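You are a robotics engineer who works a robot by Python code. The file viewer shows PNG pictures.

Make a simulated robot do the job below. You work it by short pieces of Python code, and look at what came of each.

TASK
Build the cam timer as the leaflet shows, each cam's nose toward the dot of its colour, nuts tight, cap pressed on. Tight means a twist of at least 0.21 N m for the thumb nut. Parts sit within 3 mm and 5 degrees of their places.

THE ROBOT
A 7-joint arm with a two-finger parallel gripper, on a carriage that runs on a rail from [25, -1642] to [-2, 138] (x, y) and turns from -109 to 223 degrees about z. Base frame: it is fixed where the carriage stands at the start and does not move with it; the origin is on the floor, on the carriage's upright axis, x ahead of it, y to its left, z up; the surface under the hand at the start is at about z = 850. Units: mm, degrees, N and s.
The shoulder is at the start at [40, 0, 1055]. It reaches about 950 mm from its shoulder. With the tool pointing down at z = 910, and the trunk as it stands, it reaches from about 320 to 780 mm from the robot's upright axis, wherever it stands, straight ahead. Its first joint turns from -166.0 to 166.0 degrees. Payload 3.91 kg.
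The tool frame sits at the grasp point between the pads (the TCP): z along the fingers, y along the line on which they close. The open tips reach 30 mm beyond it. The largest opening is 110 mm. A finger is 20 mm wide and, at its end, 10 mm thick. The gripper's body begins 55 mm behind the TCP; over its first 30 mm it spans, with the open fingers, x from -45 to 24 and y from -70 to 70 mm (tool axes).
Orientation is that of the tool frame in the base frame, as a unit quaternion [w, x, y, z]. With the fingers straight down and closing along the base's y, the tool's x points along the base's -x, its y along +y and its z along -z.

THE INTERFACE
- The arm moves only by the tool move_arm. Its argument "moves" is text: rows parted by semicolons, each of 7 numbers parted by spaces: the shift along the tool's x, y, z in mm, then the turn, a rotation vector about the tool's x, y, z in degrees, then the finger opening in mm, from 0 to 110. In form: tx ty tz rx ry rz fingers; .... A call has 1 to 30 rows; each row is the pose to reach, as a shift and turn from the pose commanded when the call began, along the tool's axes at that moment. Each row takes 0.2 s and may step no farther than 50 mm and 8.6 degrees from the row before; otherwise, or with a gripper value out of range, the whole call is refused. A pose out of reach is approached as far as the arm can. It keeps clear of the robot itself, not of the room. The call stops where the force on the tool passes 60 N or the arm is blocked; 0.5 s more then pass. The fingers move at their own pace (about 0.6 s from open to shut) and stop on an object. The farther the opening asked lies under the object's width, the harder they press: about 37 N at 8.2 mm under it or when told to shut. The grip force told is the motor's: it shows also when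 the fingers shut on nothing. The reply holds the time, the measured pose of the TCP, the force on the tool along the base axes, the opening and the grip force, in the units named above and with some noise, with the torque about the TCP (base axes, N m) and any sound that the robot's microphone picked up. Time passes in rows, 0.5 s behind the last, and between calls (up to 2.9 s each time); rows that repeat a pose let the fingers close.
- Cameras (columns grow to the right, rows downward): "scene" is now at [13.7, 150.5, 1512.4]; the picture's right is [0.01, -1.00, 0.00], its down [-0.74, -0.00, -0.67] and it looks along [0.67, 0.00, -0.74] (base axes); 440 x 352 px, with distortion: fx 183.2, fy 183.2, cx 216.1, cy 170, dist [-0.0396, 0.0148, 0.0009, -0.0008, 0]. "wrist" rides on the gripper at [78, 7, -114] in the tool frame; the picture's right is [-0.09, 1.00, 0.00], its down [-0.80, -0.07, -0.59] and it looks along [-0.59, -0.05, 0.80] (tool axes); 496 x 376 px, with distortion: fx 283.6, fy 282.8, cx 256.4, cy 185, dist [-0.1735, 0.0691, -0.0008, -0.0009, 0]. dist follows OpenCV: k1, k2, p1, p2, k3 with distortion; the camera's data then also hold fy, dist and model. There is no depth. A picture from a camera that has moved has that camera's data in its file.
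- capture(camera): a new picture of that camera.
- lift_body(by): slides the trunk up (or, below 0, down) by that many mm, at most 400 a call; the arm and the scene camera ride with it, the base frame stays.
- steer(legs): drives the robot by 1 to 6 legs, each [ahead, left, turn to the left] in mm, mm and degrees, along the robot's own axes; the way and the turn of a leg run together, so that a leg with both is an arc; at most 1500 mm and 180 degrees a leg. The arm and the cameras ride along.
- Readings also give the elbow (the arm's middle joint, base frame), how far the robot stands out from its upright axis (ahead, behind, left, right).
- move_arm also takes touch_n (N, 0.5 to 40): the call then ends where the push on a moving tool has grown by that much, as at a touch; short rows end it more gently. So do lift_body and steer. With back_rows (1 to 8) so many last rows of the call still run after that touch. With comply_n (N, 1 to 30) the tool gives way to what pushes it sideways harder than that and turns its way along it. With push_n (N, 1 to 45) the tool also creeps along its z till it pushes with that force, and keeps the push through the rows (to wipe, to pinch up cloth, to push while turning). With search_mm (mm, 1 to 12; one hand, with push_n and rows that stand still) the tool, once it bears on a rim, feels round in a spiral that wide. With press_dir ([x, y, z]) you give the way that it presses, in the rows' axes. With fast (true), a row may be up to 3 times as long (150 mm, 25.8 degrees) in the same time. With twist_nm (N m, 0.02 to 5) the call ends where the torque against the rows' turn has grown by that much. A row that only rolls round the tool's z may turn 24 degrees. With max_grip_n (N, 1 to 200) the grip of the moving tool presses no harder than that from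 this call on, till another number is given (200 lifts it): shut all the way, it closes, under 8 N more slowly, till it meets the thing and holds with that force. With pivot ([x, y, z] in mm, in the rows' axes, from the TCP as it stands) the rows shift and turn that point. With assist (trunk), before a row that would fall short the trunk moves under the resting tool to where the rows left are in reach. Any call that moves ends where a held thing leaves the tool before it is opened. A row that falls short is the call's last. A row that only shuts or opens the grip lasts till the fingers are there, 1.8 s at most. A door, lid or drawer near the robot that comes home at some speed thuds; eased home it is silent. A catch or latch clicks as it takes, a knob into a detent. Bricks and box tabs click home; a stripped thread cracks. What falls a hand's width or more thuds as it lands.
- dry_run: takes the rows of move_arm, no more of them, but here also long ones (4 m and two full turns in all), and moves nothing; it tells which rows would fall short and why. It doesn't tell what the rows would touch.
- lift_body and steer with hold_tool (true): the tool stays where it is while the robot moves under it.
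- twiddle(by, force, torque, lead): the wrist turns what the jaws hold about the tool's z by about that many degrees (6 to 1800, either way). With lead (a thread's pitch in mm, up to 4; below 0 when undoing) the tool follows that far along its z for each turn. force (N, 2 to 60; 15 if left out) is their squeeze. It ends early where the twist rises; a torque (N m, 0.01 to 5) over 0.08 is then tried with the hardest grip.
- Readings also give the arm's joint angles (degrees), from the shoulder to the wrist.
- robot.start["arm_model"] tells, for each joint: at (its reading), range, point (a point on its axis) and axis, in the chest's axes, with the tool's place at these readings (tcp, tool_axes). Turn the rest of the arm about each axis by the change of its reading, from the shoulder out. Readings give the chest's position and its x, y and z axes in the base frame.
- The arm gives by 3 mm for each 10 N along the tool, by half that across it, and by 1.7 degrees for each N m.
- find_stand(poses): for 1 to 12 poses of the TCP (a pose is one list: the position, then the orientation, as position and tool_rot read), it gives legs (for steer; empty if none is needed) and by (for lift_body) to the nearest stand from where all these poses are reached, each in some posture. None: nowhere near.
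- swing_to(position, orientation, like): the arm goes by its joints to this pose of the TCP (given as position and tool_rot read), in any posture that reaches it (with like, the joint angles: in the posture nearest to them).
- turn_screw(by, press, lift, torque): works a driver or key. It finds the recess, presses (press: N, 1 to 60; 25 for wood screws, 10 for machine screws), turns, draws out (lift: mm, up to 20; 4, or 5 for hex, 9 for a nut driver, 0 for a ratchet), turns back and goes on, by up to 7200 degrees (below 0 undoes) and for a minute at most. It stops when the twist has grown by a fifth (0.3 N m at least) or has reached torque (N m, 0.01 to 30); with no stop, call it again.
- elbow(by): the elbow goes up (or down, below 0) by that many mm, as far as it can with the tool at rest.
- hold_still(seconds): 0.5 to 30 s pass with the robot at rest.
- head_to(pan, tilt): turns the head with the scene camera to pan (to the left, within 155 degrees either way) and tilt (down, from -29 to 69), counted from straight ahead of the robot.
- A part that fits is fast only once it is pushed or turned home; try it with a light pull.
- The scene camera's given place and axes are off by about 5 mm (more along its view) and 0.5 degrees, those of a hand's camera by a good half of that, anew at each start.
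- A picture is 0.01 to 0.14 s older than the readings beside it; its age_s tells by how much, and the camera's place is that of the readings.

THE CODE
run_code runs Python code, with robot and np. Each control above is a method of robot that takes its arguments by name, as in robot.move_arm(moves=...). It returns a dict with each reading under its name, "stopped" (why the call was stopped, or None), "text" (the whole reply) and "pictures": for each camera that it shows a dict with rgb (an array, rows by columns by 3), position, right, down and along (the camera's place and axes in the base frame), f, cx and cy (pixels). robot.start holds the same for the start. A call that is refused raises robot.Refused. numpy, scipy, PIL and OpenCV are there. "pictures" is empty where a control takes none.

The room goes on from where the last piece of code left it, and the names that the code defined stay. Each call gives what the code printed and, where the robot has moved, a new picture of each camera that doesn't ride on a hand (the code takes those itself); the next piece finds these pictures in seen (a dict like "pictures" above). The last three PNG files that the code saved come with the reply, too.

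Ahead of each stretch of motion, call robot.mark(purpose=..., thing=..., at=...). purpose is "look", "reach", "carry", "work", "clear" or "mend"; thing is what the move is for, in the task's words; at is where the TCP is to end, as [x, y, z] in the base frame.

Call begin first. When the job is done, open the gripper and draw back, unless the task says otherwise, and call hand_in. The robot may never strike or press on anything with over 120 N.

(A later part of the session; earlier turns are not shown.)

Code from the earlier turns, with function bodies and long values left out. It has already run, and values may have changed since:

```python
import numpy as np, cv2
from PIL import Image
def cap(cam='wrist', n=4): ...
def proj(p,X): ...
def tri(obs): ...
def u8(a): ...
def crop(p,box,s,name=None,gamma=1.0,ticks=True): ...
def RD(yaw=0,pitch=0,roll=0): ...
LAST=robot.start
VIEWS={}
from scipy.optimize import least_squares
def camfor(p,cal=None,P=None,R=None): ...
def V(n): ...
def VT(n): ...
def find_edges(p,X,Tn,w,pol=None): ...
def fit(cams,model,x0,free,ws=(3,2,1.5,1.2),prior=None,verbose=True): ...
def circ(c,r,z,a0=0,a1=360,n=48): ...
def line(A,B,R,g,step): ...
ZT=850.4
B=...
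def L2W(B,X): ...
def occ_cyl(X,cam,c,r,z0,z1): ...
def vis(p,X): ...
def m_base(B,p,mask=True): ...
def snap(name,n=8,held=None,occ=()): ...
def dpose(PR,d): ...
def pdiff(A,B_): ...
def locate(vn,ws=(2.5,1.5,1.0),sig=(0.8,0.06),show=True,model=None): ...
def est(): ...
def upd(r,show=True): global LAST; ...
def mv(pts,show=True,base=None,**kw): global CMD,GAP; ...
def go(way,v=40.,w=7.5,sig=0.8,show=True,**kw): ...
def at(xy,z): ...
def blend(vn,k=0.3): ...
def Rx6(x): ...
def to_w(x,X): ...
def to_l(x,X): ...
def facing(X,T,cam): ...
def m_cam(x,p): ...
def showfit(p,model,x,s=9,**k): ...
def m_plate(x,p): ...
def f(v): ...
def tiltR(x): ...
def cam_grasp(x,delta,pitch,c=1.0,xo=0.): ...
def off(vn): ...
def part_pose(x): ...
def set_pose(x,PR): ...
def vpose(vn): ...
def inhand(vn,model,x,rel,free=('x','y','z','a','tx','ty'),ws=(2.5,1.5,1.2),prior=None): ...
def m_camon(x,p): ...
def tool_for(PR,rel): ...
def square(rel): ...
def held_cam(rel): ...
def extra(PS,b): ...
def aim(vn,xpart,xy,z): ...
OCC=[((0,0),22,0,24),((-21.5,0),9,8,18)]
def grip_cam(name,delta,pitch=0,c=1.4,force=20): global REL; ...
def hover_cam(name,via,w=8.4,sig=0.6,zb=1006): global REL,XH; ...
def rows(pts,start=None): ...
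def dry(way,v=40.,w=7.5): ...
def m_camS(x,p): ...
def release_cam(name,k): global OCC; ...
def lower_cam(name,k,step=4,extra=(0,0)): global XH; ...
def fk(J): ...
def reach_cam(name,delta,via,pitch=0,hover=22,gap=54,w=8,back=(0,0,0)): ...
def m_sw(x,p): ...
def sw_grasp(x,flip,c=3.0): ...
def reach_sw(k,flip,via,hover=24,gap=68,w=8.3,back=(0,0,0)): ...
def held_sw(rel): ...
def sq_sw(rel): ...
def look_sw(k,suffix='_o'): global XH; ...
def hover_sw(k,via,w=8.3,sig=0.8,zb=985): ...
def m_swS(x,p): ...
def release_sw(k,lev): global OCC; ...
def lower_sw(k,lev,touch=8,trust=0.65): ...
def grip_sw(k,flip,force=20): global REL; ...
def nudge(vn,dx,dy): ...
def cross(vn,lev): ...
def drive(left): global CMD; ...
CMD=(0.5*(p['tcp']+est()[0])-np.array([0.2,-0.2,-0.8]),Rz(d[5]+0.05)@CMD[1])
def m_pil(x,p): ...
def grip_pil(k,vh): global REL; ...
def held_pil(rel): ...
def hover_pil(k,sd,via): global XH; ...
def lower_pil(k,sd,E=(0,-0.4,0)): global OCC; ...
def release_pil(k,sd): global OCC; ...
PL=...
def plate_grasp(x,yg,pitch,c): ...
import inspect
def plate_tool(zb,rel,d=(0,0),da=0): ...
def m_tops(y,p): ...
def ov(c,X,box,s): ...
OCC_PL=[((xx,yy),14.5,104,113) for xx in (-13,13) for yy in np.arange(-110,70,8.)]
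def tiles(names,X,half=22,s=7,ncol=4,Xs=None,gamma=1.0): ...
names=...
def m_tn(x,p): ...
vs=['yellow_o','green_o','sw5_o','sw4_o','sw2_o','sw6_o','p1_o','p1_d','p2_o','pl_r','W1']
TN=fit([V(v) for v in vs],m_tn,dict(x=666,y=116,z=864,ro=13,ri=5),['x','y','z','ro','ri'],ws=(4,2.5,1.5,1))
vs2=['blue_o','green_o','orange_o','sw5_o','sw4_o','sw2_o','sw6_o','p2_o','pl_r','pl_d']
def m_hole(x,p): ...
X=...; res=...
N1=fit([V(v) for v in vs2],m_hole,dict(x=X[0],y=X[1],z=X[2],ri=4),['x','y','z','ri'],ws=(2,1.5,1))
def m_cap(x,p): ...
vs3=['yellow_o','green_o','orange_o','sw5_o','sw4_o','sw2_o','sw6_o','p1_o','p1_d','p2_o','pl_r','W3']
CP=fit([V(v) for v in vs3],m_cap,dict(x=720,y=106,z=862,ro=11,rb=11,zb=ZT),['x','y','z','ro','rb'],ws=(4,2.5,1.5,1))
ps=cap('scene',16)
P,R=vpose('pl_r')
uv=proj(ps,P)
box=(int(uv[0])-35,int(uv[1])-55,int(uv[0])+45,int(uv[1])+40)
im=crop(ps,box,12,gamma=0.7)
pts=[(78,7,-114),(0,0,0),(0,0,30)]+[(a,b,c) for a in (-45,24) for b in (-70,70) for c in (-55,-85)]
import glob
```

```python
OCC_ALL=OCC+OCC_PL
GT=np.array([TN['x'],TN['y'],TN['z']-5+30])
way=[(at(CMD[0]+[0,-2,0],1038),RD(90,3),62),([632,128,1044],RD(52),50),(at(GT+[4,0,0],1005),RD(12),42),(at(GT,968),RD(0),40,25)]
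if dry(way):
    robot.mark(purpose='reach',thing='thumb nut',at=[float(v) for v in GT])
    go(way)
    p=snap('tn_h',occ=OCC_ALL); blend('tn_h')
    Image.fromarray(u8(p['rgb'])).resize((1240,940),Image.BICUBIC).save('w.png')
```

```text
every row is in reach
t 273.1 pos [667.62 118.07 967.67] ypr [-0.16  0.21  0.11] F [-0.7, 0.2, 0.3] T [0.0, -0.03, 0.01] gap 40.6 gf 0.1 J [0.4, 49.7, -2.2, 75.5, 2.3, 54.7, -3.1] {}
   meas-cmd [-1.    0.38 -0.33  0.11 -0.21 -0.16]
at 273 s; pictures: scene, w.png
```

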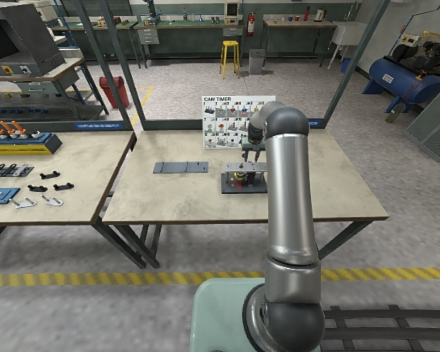

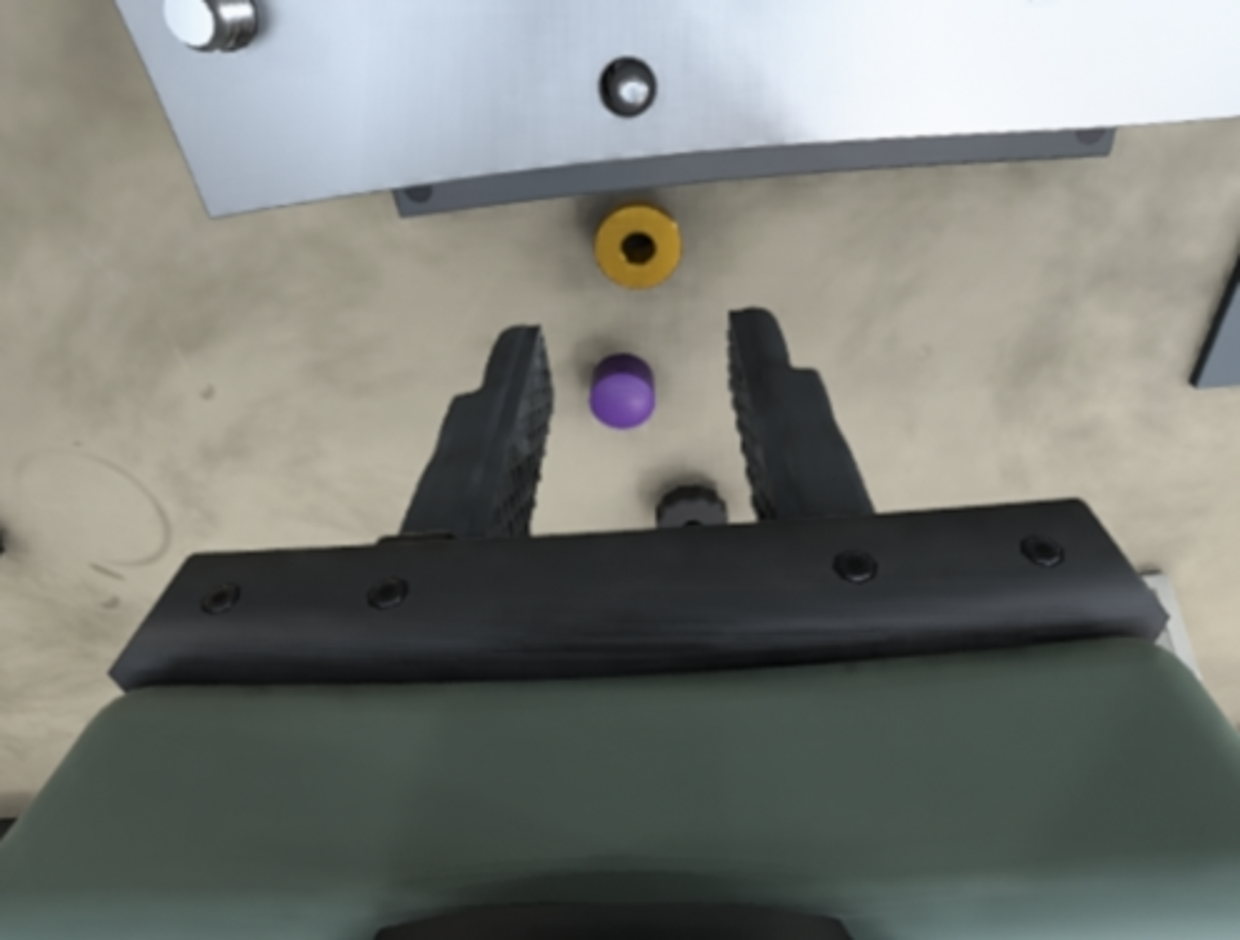

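```python
PLS=dict(PL,x=587.2,y=177.56,z=978.66,a=0.79,tx=0,ty=0,occ=[])
def m_all(B_,c):
    X,T,m=m_base(B_,c); m=m*(X[:,2]<B['bz']+1)
    X2,T2,m2=m_plate(PLS,c); r=to_l(PLS,X2); keep=(np.abs(r[:,0])>26)|(r[:,1]>75)|(r[:,1]<-121)
    m2=m2*keep
    for cc,rr,z0,z1 in c.get('wocc',[]): m2=m2*~occ_cyl(X2,c['position'],cc,rr,z0,z1)
    return np.vstack([X,X2]),np.vstack([T,T2]),np.r_[m,m2]
locate('tn_h',model=m_all)
t2=fit([V('tn_h')],m_tn,TN,['x','y'],ws=(2.5,1.5,1))
Image.fromarray(showfit(V('tn_h'),m_all,B,s=2.5)).save('f.png') if False else None
X,T,m=m_all(B,V('tn_h')); im=crop(V('tn_h'),(0,0,496,130),2.5)
for (u,v),k in zip(proj(V('tn_h'),X),m):
    if k>0: cv2.circle(im,(int(round(u*2.5)),int(round(v*2.5))),1,(255,0,255),-1)
Image.fromarray(im).save('f.png'); print(off('tn_h'))
```

```text
tn_h true [668.83 118.76 967.15] [-0.04  0.02  0.02] -cmd [ 0.21  1.07 -0.85  0.02 -0.02 -0.04] n 51 med 0.24
{'x': 668.88, 'y': 118.47} n 48 med 0.22
[-0.21 -1.07  0.85]
at 273 s; pictures: f.png
```

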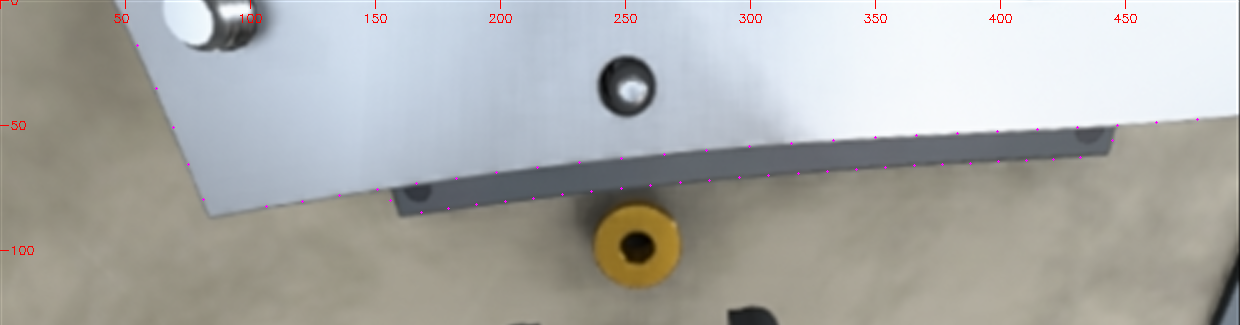

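```python
T=np.array([t2['x'],t2['y'],GT[2]])+off('tn_h')
pts=line(CMD[0],T+[0,0,3],RD(0),38,5)+[(T+[0,0,1],RD(0),38),(T,RD(0),38)]
r=mv(pts,touch_n=4)
if not r['stopped']:
    r=mv([(T,RD(0),30),(T,RD(0),18),(T,RD(0),18)],max_grip_n=25)
p=snap('tn_g',occ=OCC_ALL); blend('tn_g')
Image.fromarray(u8(p['rgb'])).resize((1240,940),Image.BICUBIC).save('w.png')
```

```text
t 276.8 pos [669.38 116.78 892.58] ypr [-0.14  0.18  0.1 ] F [-0.3, -0.1, -0.1] T [-0.03, -0.03, 0.0] gap 37.7 gf 0.1 J [0.6, 56.6, -2.0, 75.3, 2.4, 47.9, -3.3] {}
   meas-cmd [ 0.71 -0.62  1.15  0.1  -0.18 -0.14]
t 278.0 pos [669.38 116.83 892.48] ypr [-0.14  0.18  0.1 ] F [0.2, 0.2, 0.7] T [-0.04, 0.0, 0.05] gap 26.5 gf 21.2 J [0.6, 56.7, -2.0, 75.3, 2.4, 47.9, -3.3] {'mean force': [-0.12, -0.14, -0.05]}
   meas-cmd [ 0.71 -0.57  1.05  0.1  -0.18 -0.14]
at 278 s; pictures: scene, w.png
```

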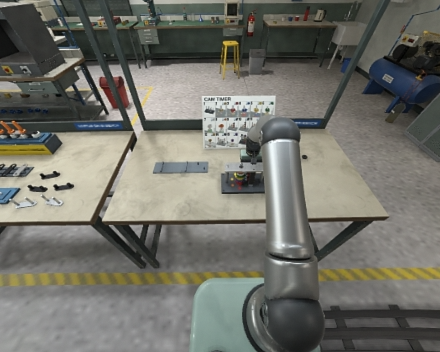

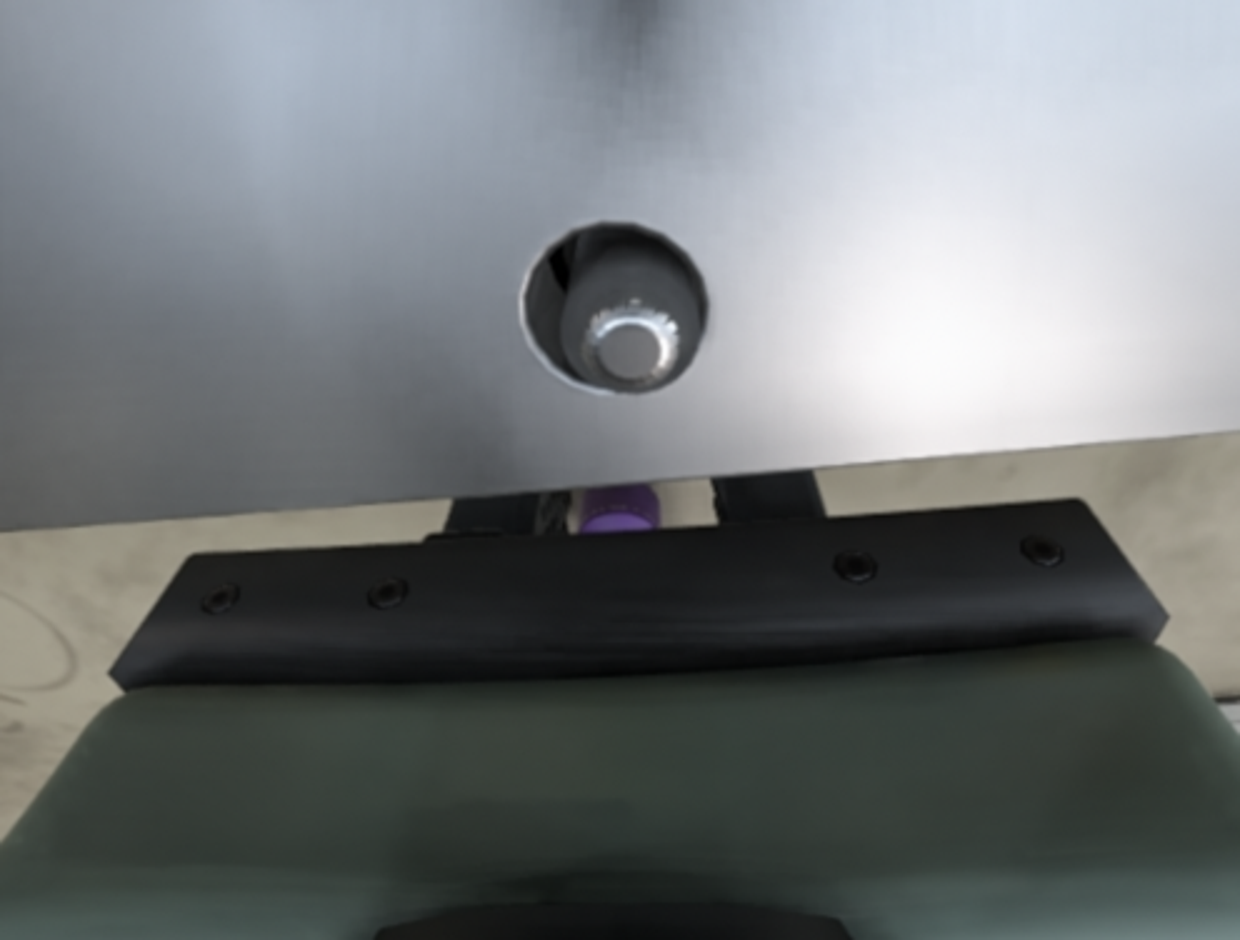

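```python
S=np.array([B['bx'],B['by']])
robot.mark(purpose='carry',thing='thumb nut',at=[float(S[0]),float(S[1]),1012.])
c=CMD[0]; YT=70
way=[(c+[1,0,15],RD(0),18,15),(c+[2,0,100],RD(0),18),([655,130,1050],RD(20),18),([610,162,1064],RD(55),18),(at(S,1056),RD(YT),18,25),(at(S,1045),RD(YT),18,10)]
if dry(way):
    go(way)
    p=snap('tn_o',n=12,occ=OCC_ALL); blend('tn_o')
    Image.fromarray(u8(p['rgb'])).resize((1240,940),Image.BICUBIC).save('w.png')
    crop(p,(215,115,300,215),10,name='a.png')
```

```text
every row is in reach
t 281.5 pos [ 587.3   176.8  1044.53] ypr [70.07  0.03 -0.1 ] F [0.4, -0.8, -0.7] T [0.01, -0.02, 0.03] gap 26.5 gf 21.8 J [6.1, 33.4, 14.3, 93.3, -9.6, 54.3, -58.7] {}
   meas-cmd [ 0.09 -0.7  -0.47 -0.01 -0.11  0.07]
at 282 s; pictures: scene, w.png, a.png
```

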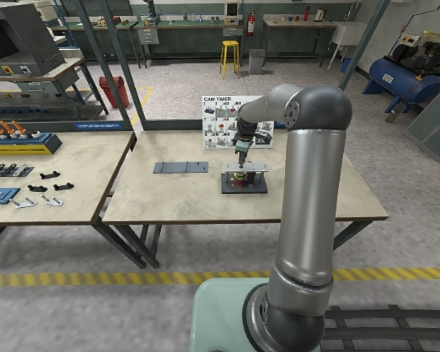

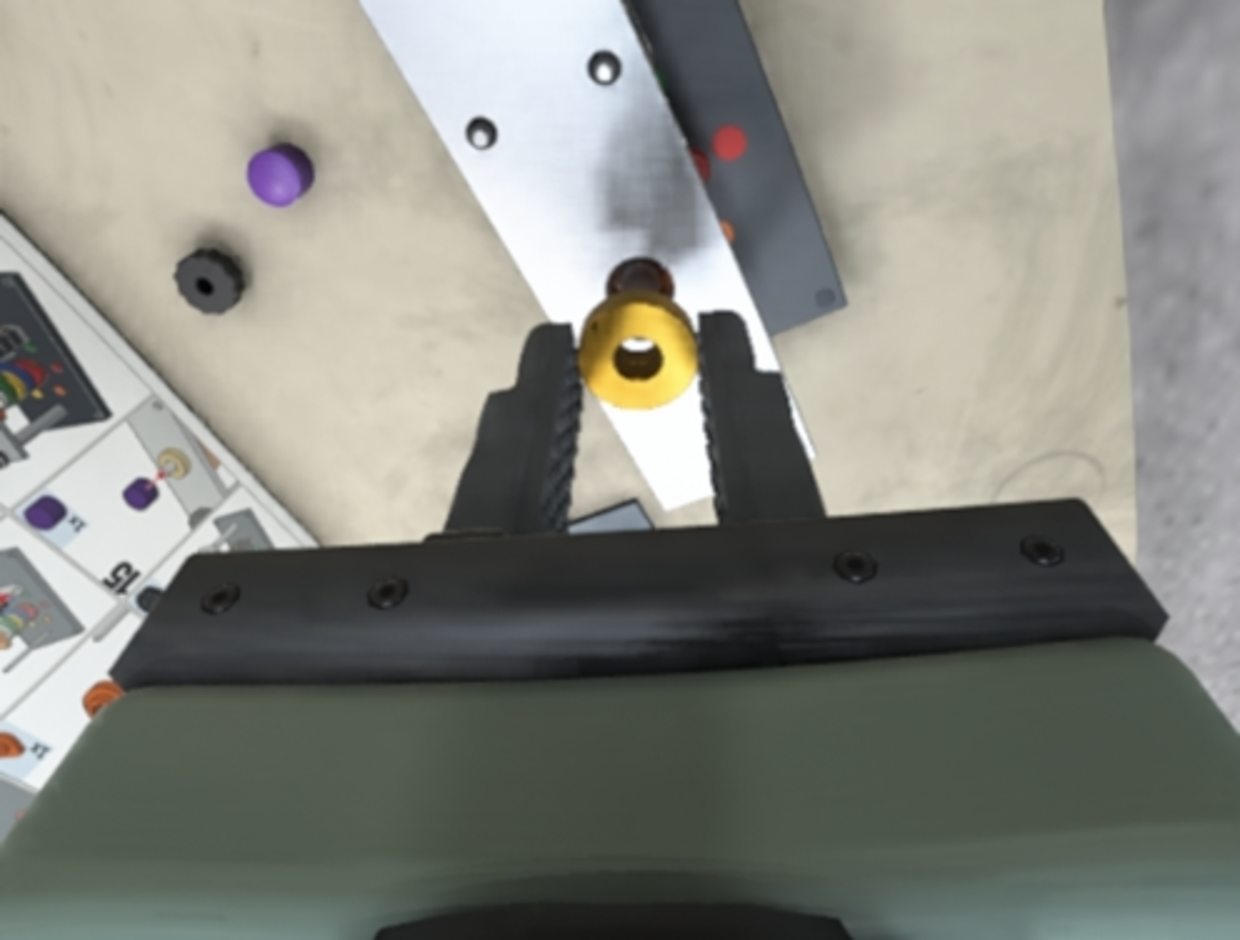

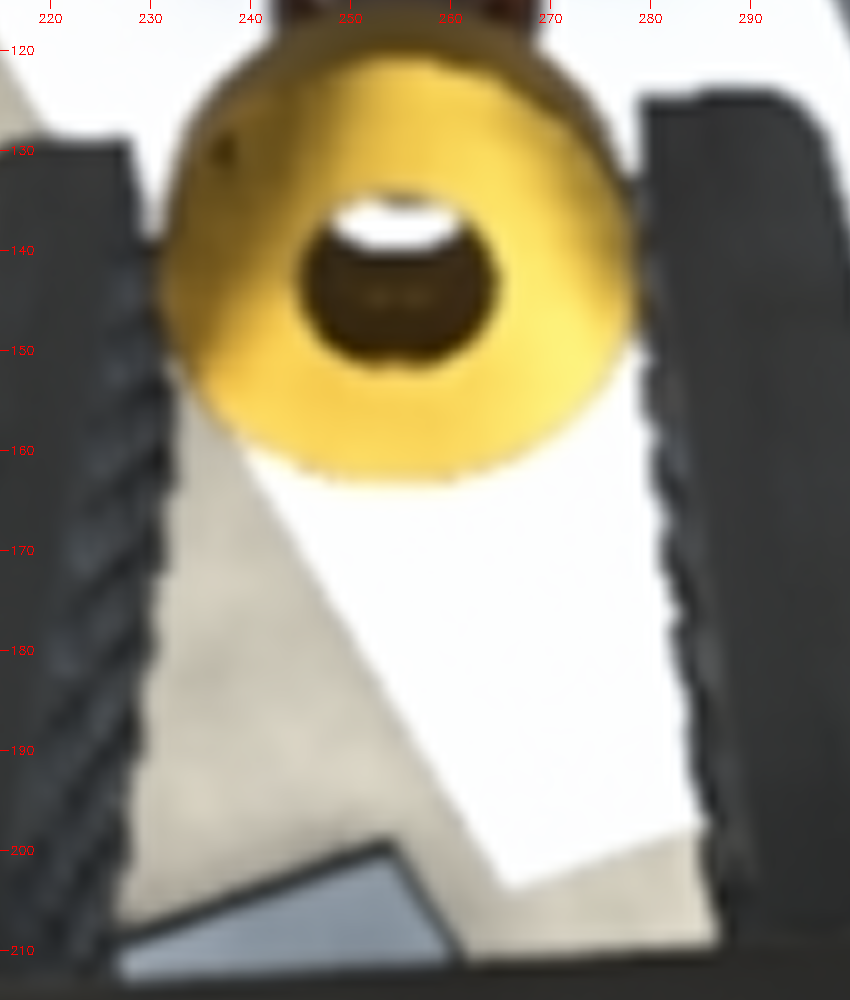

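```python
def m_tn6(x,p):
    cam=to_l(x,p['position']); a=np.degrees(np.arctan2(cam[1],cam[0]))
    L=[circ((0,0),x['ri'],0,n=28),circ((0,0),x['ro'],0,a+105,a+255,n=20),circ((0,0),x['ro'],-x['td'],a-60,a+60,n=16),circ((0,0),x['ri'],-x['H'],a+145,a+215,n=8),circ((0,0),x['ro'],0,a-50,a+30,n=10)]
    X=np.vstack([l[0] for l in L]);T=np.vstack([l[1] for l in L]); return to_w(x,X),T@Rx6(x).T,np.ones(len(X))
VIEWS['tn_o']['occ']=OCC_ALL
locate('tn_o',model=m_all)
P,R=vpose('tn_o'); q=P+R@np.array([0,0,25.])
x0=dict(x=q[0],y=q[1],z=q[2],a=0,tx=0,ty=0,ri=5.5,ro=13.4,td=6,H=15)
x=fit([V('tn_o')],m_tn6,x0,['x','y','ri','ro','td','H'],ws=(3,2,1.2))
print(R.T@(part_pose(x)[0]-P))
x=fit([V('tn_o')],m_tn6,x,['x','y','z','ri','td','H'],ws=(1.2,),prior={'z':(q[2],0.5)})
print(R.T@(part_pose(x)[0]-P))
showfit(V('tn_o'),m_tn6,x,s=12,name='f.png')
X,T,m=m_all(B,V('tn_o')); im=crop(V('tn_o'),(120,0,360,215),5)
Y=np.vstack([X[m>0],to_w(PLS,circ((0,0),9.3,0)[0]),to_w(PLS,circ((17,-55),3.65,0,n=16)[0]),to_w(PLS,circ((-17,-55),3.65,0,n=16)[0]),L2W(B,circ((0,0),4,133,n=24)[0])])
for (u,v) in proj(V('tn_o'),Y): cv2.circle(im,(int(round((u-120)*5)),int(round(v*5))),1,(255,0,255),-1)
Image.fromarray(im).save('a.png')
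```

```text
tn_o true [ 588.    177.36 1045.02] [70.06  0.02 -0.05] -cmd [ 0.8  -0.14  0.02 -0.   -0.05  0.06] n 77 med 0.22
{'x': 587.51, 'y': 176.24, 'ri': 5.56, 'ro': 13.54, 'td': -0.04, 'H': 14.83} n 78 med 0.15
[ 1.23  0.1  25.  ]
{'x': 587.51, 'y': 176.24, 'z': 1020.01, 'ri': 5.56, 'td': -0.08, 'H': 14.83} n 78 med 0.14
[ 1.23  0.1  25.  ]
at 282 s; pictures: f.png, a.png
```

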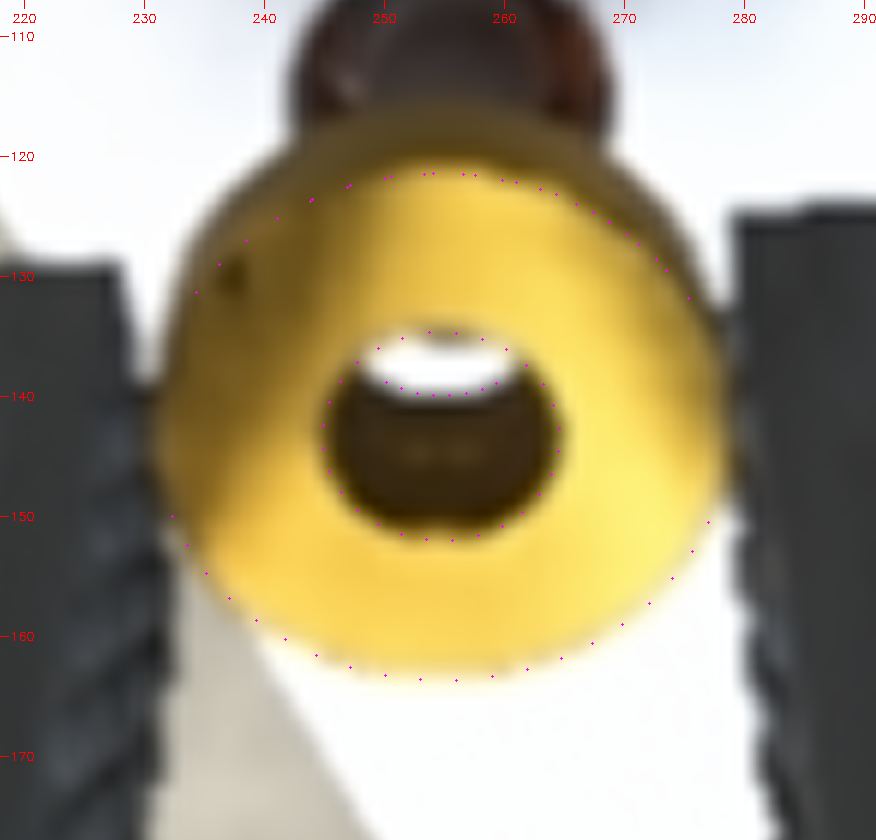

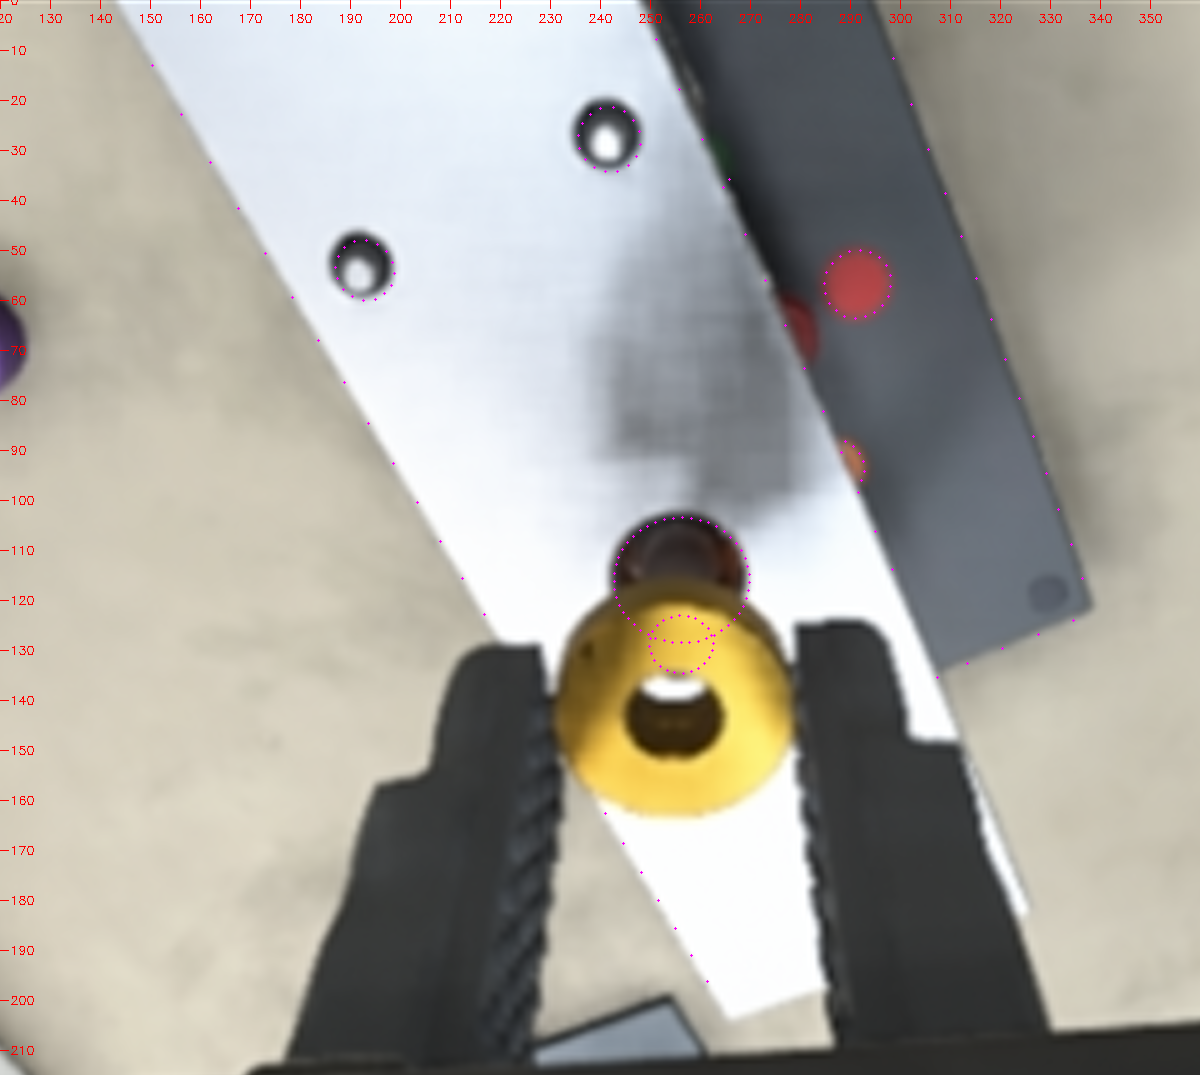

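```python
def m_baseonly(B_,c):
    X,T,m=m_base(B_,c); return X,T,m*(X[:,2]<B['bz']+1)
def m_pl2(x,c,holes=('pin',)):
    X2,T2,m2=m_plate(x,c); r=to_l(x,X2); edge=(np.abs(r[:,0])>26)|(r[:,1]>75)|(r[:,1]<-121)
    pin=(np.abs(r[:,1]+55)<5)&~edge; big=(np.hypot(r[:,0],r[:,1])<10)
    m2=m2*(edge|pin|big)
    for cc,rr,z0,z1 in c.get('wocc',[]): m2=m2*~occ_cyl(X2,c['position'],cc,rr,z0,z1)
    return X2,T2,m2
def joint(vns,x0,free,ws=(2.5,1.5,1.0)):
    x=dict(x0); P0=[VIEWS[v]['cmd'] for v in vns]; d=[pdiff(vpose(v),P) for v,P in zip(vns,P0)]
    for w in ws:
        E=[]
        for v,P,dd in zip(vns,P0,d):
            c=camfor(VIEWS[v],None,*dpose(P,dd)); X,T,m=m_baseonly(B,c); e,n,wt=find_edges(c,X,T,w); X2,T2,m2=m_pl2(x,c); e2,n2,wt2=find_edges(c,X2,T2,w)
            E.append((X,e,n,wt*m,e2,n2,wt2*m2))
        def res(z):
            y=dict(x); y.update(zip(free,z[:len(free)])); r=[]
            for i,(v,P,(X,e,n,wt,e2,n2,wt2)) in enumerate(zip(vns,P0,E)):
                dd=z[len(free)+6*i:][:6]; PR=dpose(P,dd); p=VIEWS[v]; c=camfor(p,None,*PR)
                a=np.r_[((proj(c,X)-e)*n).sum(1)*wt,((proj(c,m_plate(y,c)[0])-e2)*n2).sum(1)*wt2]/0.2
                r+=[a/np.sqrt(np.sqrt(1+a**2))*0.6,dd[:3]/0.8,dd[3:]/0.06,pdiff(PR,p['meas'])/np.array([.9,.9,.9,.15,.15,.15]),pdiff(PR,p['rd'])/np.array([.9,.9,.9,.15,.15,.15])]
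            return np.concatenate(r)
        s=least_squares(res,np.r_[[x[k] for k in free],np.concatenate(d)]); x.update(zip(free,s.x[:len(free)])); d=list(s.x[len(free):].reshape(-1,6))
    print({k:round(float(x[k]),2) for k in free})
    for v,P,dd in zip(vns,P0,d): VIEWS[v]['tcp'],VIEWS[v]['R']=dpose(P,dd); print(v,VIEWS[v]['tcp'],dd.round(2))
    return x
VIEWS['tn_o']['wocc']=[((587.5,176.6),14.5,1012,1021)]
VIEWS['pl_r']['wocc']=[(S,6,970,1000)]
PLS2=joint(['pl_r','tn_h','tn_o'],PLS,['x','y','z','a','tx','ty'])
PLS3=joint(['pl_r','tn_h','tn_o'],PLS,['x','y','z','a'])
```

```text
{'x': 587.03, 'y': 176.68, 'z': 978.92, 'a': 0.68, 'tx': 0.15, 'ty': 0.31}
pl_r [ 587.38  141.12 1002.71] [-0.03 -0.4  -0.11 -0.06  0.01 -0.04]
tn_h [668.6 117.7 967. ] [-0.01  0.02 -1.    0.05 -0.04 -0.09]
tn_o [ 587.85  177.43 1044.77] [ 0.65 -0.07 -0.23  0.   -0.07  0.04]
{'x': 587.03, 'y': 176.69, 'z': 978.79, 'a': 0.64}
pl_r [ 587.39  141.18 1002.62] [-0.02 -0.34 -0.2  -0.07  0.   -0.04]
tn_h [668.61 117.57 967.01] [-0.01 -0.12 -0.99  0.04 -0.03 -0.09]
tn_o [ 587.83  177.42 1044.77] [ 0.63 -0.08 -0.23  0.   -0.08  0.04]
at 282 s; pictures: none, as the robot has not moved
```

```python
PLS=PLS3
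c=CMD[0]+np.array([-0.3,0.65,0]); R=CMD[1]
pts=line(CMD[0],c+[0,0,-3],R,18,1.5)+line(c+[0,0,-3],c+[0,0,-9],R,18,1.0)+line(c+[0,0,-9],c+[0,0,-34],R,18,1.4)
r=mv(pts,touch_n=4)
p=snap('tn_d',n=12,occ=OCC_ALL); blend('tn_d')
Image.fromarray(u8(p['rgb'])).resize((1240,940),Image.BICUBIC).save('w.png')
crop(p,(215,100,300,185),10,name='a.png')
```

```text
t 287.6 pos [ 587.36  178.33 1013.67] ypr [70.08  0.02 -0.12] F [0.8, 0.3, -0.5] T [-0.01, 0.0, 0.02] gap 26.5 gf 22.2 J [5.6, 36.0, 13.8, 94.6, -10.4, 50.5, -58.0] {}
STOP: stopped in row 27: the force on the tool changed by as much as was asked; the commanded pose now lies on the row's line, as far along as the tool got
   meas-cmd [ 0.45  0.18 -0.   -0.02 -0.12  0.08]
at 288 s; pictures: scene, w.png, a.png
```

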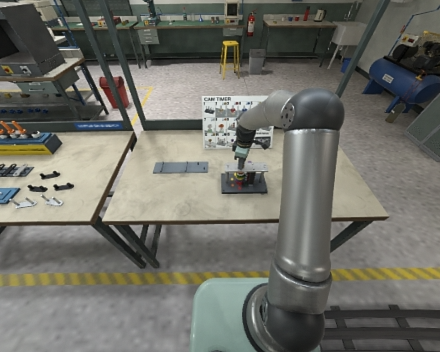

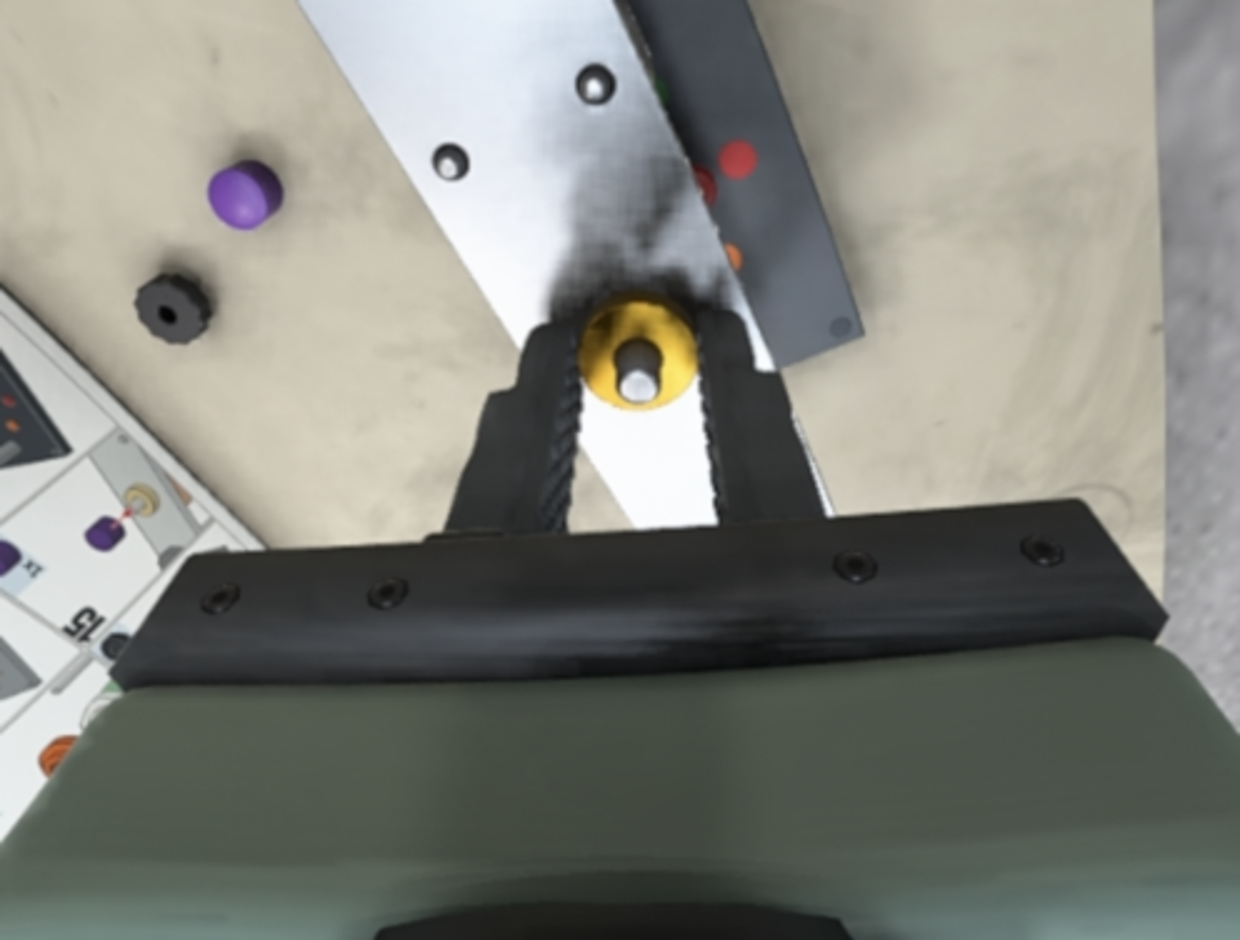

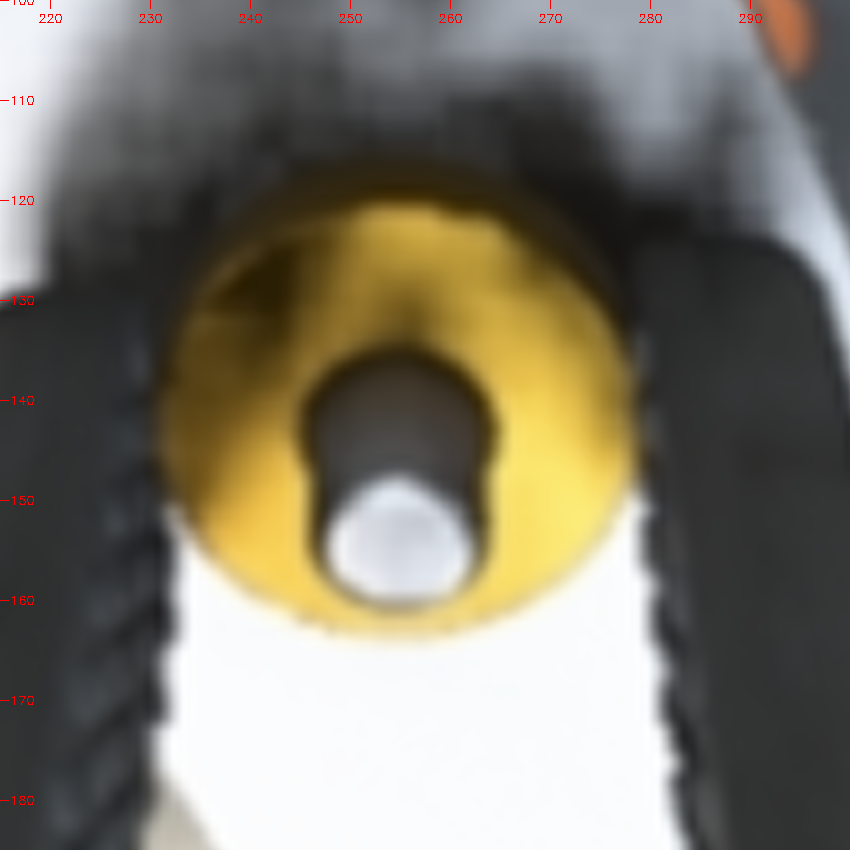

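```python
VIEWS['tn_d']['wocc']=[(S,14.5,978,989)]
def m_all(B_,c):
    X,T,m=m_baseonly(B_,c); X2,T2,m2=m_pl2(PLS,c); return np.vstack([X,X2]),np.vstack([T,T2]),np.r_[m,m2]
locate('tn_d',model=m_all)
def m_tn2(x,p):
    cam=p['position']; c=(x['x'],x['y']); a=np.degrees(np.arctan2(cam[1]-c[1],cam[0]-c[0]))
    L=[circ(c,x['ro'],x['z'],a+110,a+160,n=10),circ(c,x['ro'],x['z'],a+200,a+250,n=10),circ(c,x['ri'],x['z'],a-90,a+90,n=14),circ(c,x['ro'],x['z'],a-30,a+30,n=10)]
    X=np.vstack([l[0] for l in L]);T=np.vstack([l[1] for l in L]); return X,T,np.ones(len(X))
def m_shtop(x,p):
    X,T=circ((x['x'],x['y']),x['r'],x['z'],n=24); return X,T,np.ones(24)
sh=fit([V('tn_d')],m_shtop,dict(x=S[0],y=S[1],z=998.9,r=4),['x','y','r'],ws=(2,1.2))
t3=fit([V('tn_d')],m_tn2,dict(x=sh['x'],y=sh['y'],z=987.5,ro=13.6,ri=5.55),['z','ro'],ws=(2,1.2))
robot.mark(purpose='work',thing='thumb nut',at=[float(S[0]),float(S[1]),1010.7])
r=upd(robot.twiddle(by=1080,force=20,torque=0.32,lead=1.5)); print(r['text'])
```

```text
tn_d true [ 587.75  177.91 1013.65] [70.01  0.05 -0.06] -cmd [ 0.85 -0.24 -0.02  0.03 -0.07  0.01] n 101 med 0.20
{'x': 587.62, 'y': 177.77, 'r': 3.71} n 24 med 0.23
{'z': 986.39, 'ro': 14.0} n 43 med 0.13
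t 343.9 pos [ 587.18  177.34 1013.86] ypr [-110.72   -0.01   -0.43] F [0.8, 0.1, 0.0] T [0.03, 0.02, -0.03] gap 41.9 gf 0.0 J [-22.5, 38.0, -25.6, 94.2, 19.7, 52.8, 99.9] {'mean force': [0.24, -0.15, 0.33], 'fingers rolled': 1080.0, 'strokes': 7}
time: 343.9
position: [587.0, 178.2, 1014.0]
tool_rot: [-0.003, 0.823, 0.569, -0.002]
force: [0.8, 0.1, 0.0]
mean force: [0.24, -0.15, 0.33]
wrist_torque: [0.03, 0.02, -0.03]
finger_gap: 41.9
gripper_force: 0.0
joint angles: [-22.5, 38.0, -25.6, 94.2, 19.7, 52.8, 99.9]
elbow: [285.7, 219.5, 1408.4]
trunk travel left (down, up): [-577.0, 13.0]
robot x, y, heading: [-1.3, 141.5, -0.2]
stands out: [651.0, 209.0, 241.0, 1992.0]
chest position: [-1.9, 138.3, 1131.6]
chest axes: [[1.0, -0.0041, 0.0], [0.0041, 1.0, 0.0], [0.0, 0.0, 1.0]]
head pan, tilt: [0.4, 47.9]
fingers rolled: 1080.0
strokes: 7
at 344 s; pictures: scene
```

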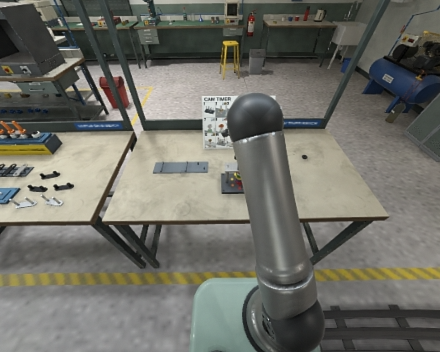

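```python
CMD=est(); GAP=LAST['finger_gap']
p=snap('tn_1',n=12,occ=OCC_ALL); blend('tn_1'); VIEWS['tn_1']['wocc']=[(S,14.5,978,989)]
locate('tn_1',model=m_all,sig=(2,0.3),ws=(4,2.5,1.5,1))
sh=fit([V('tn_1')],m_shtop,dict(x=S[0],y=S[1],z=998.9,r=4),['x','y','r'],ws=(2,1.2))
t4=fit([V('tn_1')],m_tn2,dict(x=sh['x'],y=sh['y'],z=986,ro=13.9,ri=5.55),['z','ro'],ws=(3,2,1.2))
Image.fromarray(u8(p['rgb'])).resize((1240,940),Image.BICUBIC).save('w.png')
crop(p,(215,100,300,185),10,name='a.png')
```

```text
tn_1 true [ 587.18  177.34 1013.86] [-110.72   -0.01   -0.43] -cmd [-0. -0. -0. -0.  0.  0.] n 60 med 0.36
{'x': 587.01, 'y': 177.23, 'r': 3.94} n 22 med 0.11
{'z': 985.42, 'ro': 14.22} n 44 med 0.12
at 344 s; pictures: w.png, a.png
```

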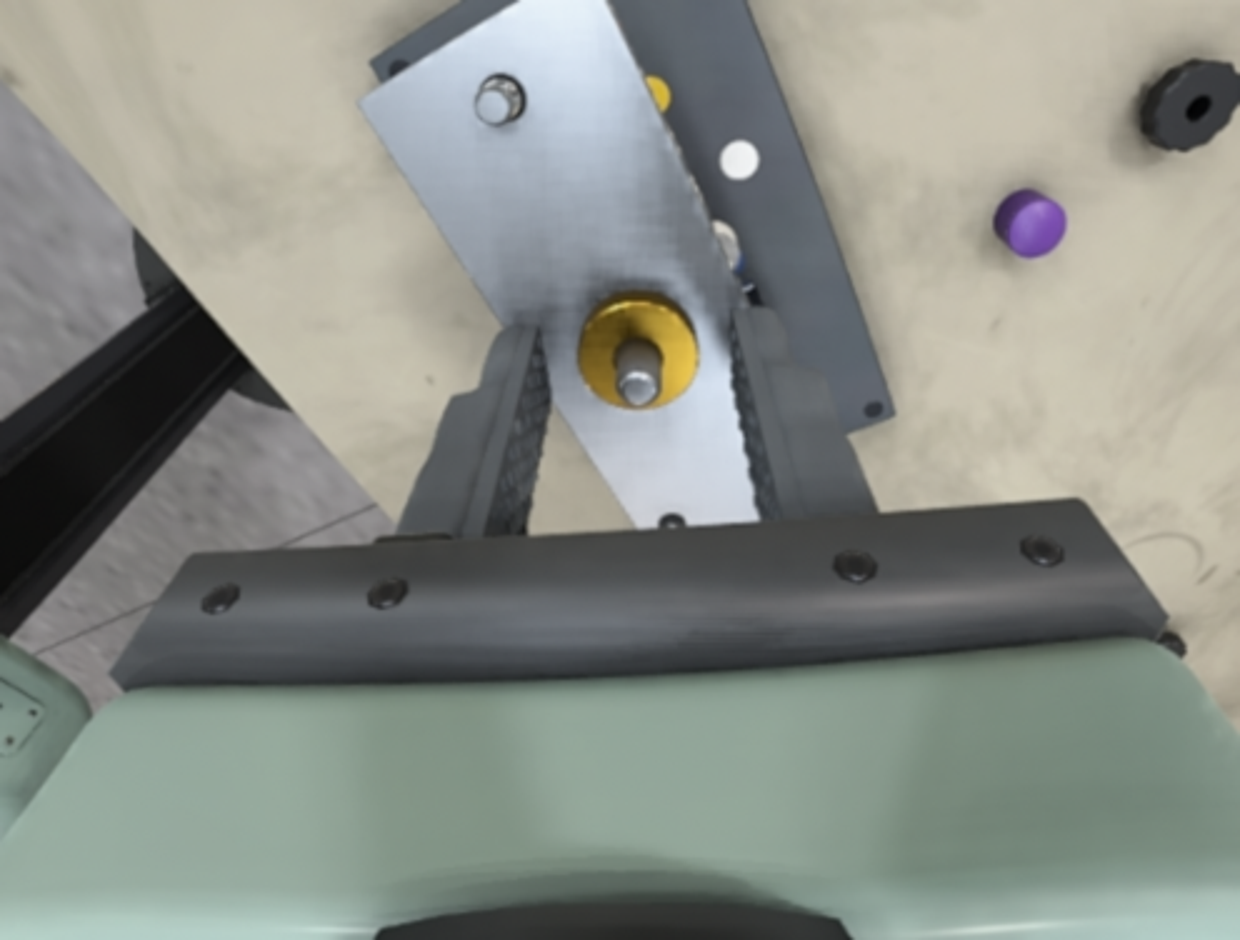

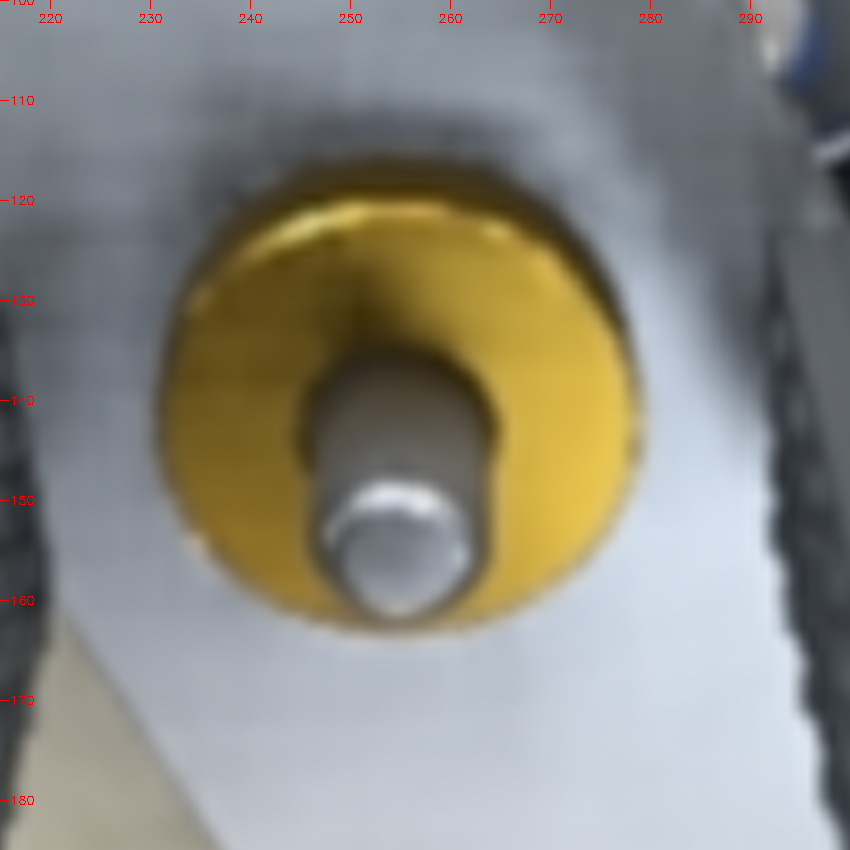

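```python
def relocate(vn,**k):
    p=VIEWS[vn]; p['tcp'],p['R']=dpose((p['tcp'],p['R']),np.array([.2,.2,.2,.02,.02,.02])); return locate(vn,**k)
relocate('tn_1',model=m_all,sig=(1.5,0.25),ws=(3,2,1.5,1))
def m_tn3(x,p):
    cam=p['position']; c=(x['x'],x['y']); a=np.degrees(np.arctan2(cam[1]-c[1],cam[0]-c[0]))
    L=[circ(c,x['ro'],x['z'],a+112,a+160,n=12),circ(c,x['ro'],x['z'],a+200,a+248,n=12),circ(c,x['ro'],x['z']-x['td'],a-45,a+45,n=14),circ(c,x['ri'],x['z'],a-90,a+90,n=14)]
    X=np.vstack([l[0] for l in L]);T=np.vstack([l[1] for l in L]); return X,T,np.ones(len(X))
ims=[]
for vn in ('tn_d','tn_1'):
    sh=fit([V(vn)],m_shtop,dict(x=S[0],y=S[1],z=998.9,r=4),['x','y','r'],ws=(2,1.2))
    t=fit([V(vn)],m_tn3,dict(x=S[0],y=S[1],z=986,ro=13.9,ri=5.6,td=6),['z','ro','td','ri'],ws=(2,1.2))
    t2_=fit([V(vn)],m_tn3,dict(x=S[0],y=S[1],z=986,ro=13.8,ri=5.6,td=6),['x','y','z','td','ri'],ws=(2,1.2))
    ims.append(tiles([vn],(S[0],S[1],988),half=32,s=9,ncol=1,Xs=np.vstack([m_tn3(t,V(vn))[0],m_shtop(sh,None)[0]]),gamma=0.7))
Image.fromarray(np.hstack(ims)).save('a.png')
# the leaflet's step 13
print([k for k in VIEWS if k.startswith('W')])
crop(V('W2'),(0,0,496,376),2.5,name='b.png')
```

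```text
tn_1 true [ 586.83  177.4  1013.34] [-110.82    0.02   -0.47] -cmd [-0.36  0.06 -0.52 -0.01  0.05 -0.11] n 73 med 0.25
{'x': 587.62, 'y': 177.77, 'r': 3.71} n 24 med 0.23
{'z': 987.37, 'ro': 13.82, 'td': 7.59, 'ri': 5.66} n 51 med 0.29
{'x': 587.41, 'y': 177.14, 'z': 987.86, 'td': 7.68, 'ri': 5.65} n 51 med 0.08
{'x': 586.81, 'y': 177.57, 'r': 3.91} n 23 med 0.10
{'z': 986.92, 'ro': 13.57, 'td': 9.09, 'ri': 6.13} n 51 med 0.39
{'x': 587.14, 'y': 178.45, 'z': 987.71, 'td': 7.36, 'ri': 5.75} n 52 med 0.11
['W0', 'W1', 'W2', 'W3', 'W4', 'W5', 'W6', 'W7', 'W8', 'W9', 'W10', 'W11', 'W12']
at 344 s; pictures: a.png, b.png
```

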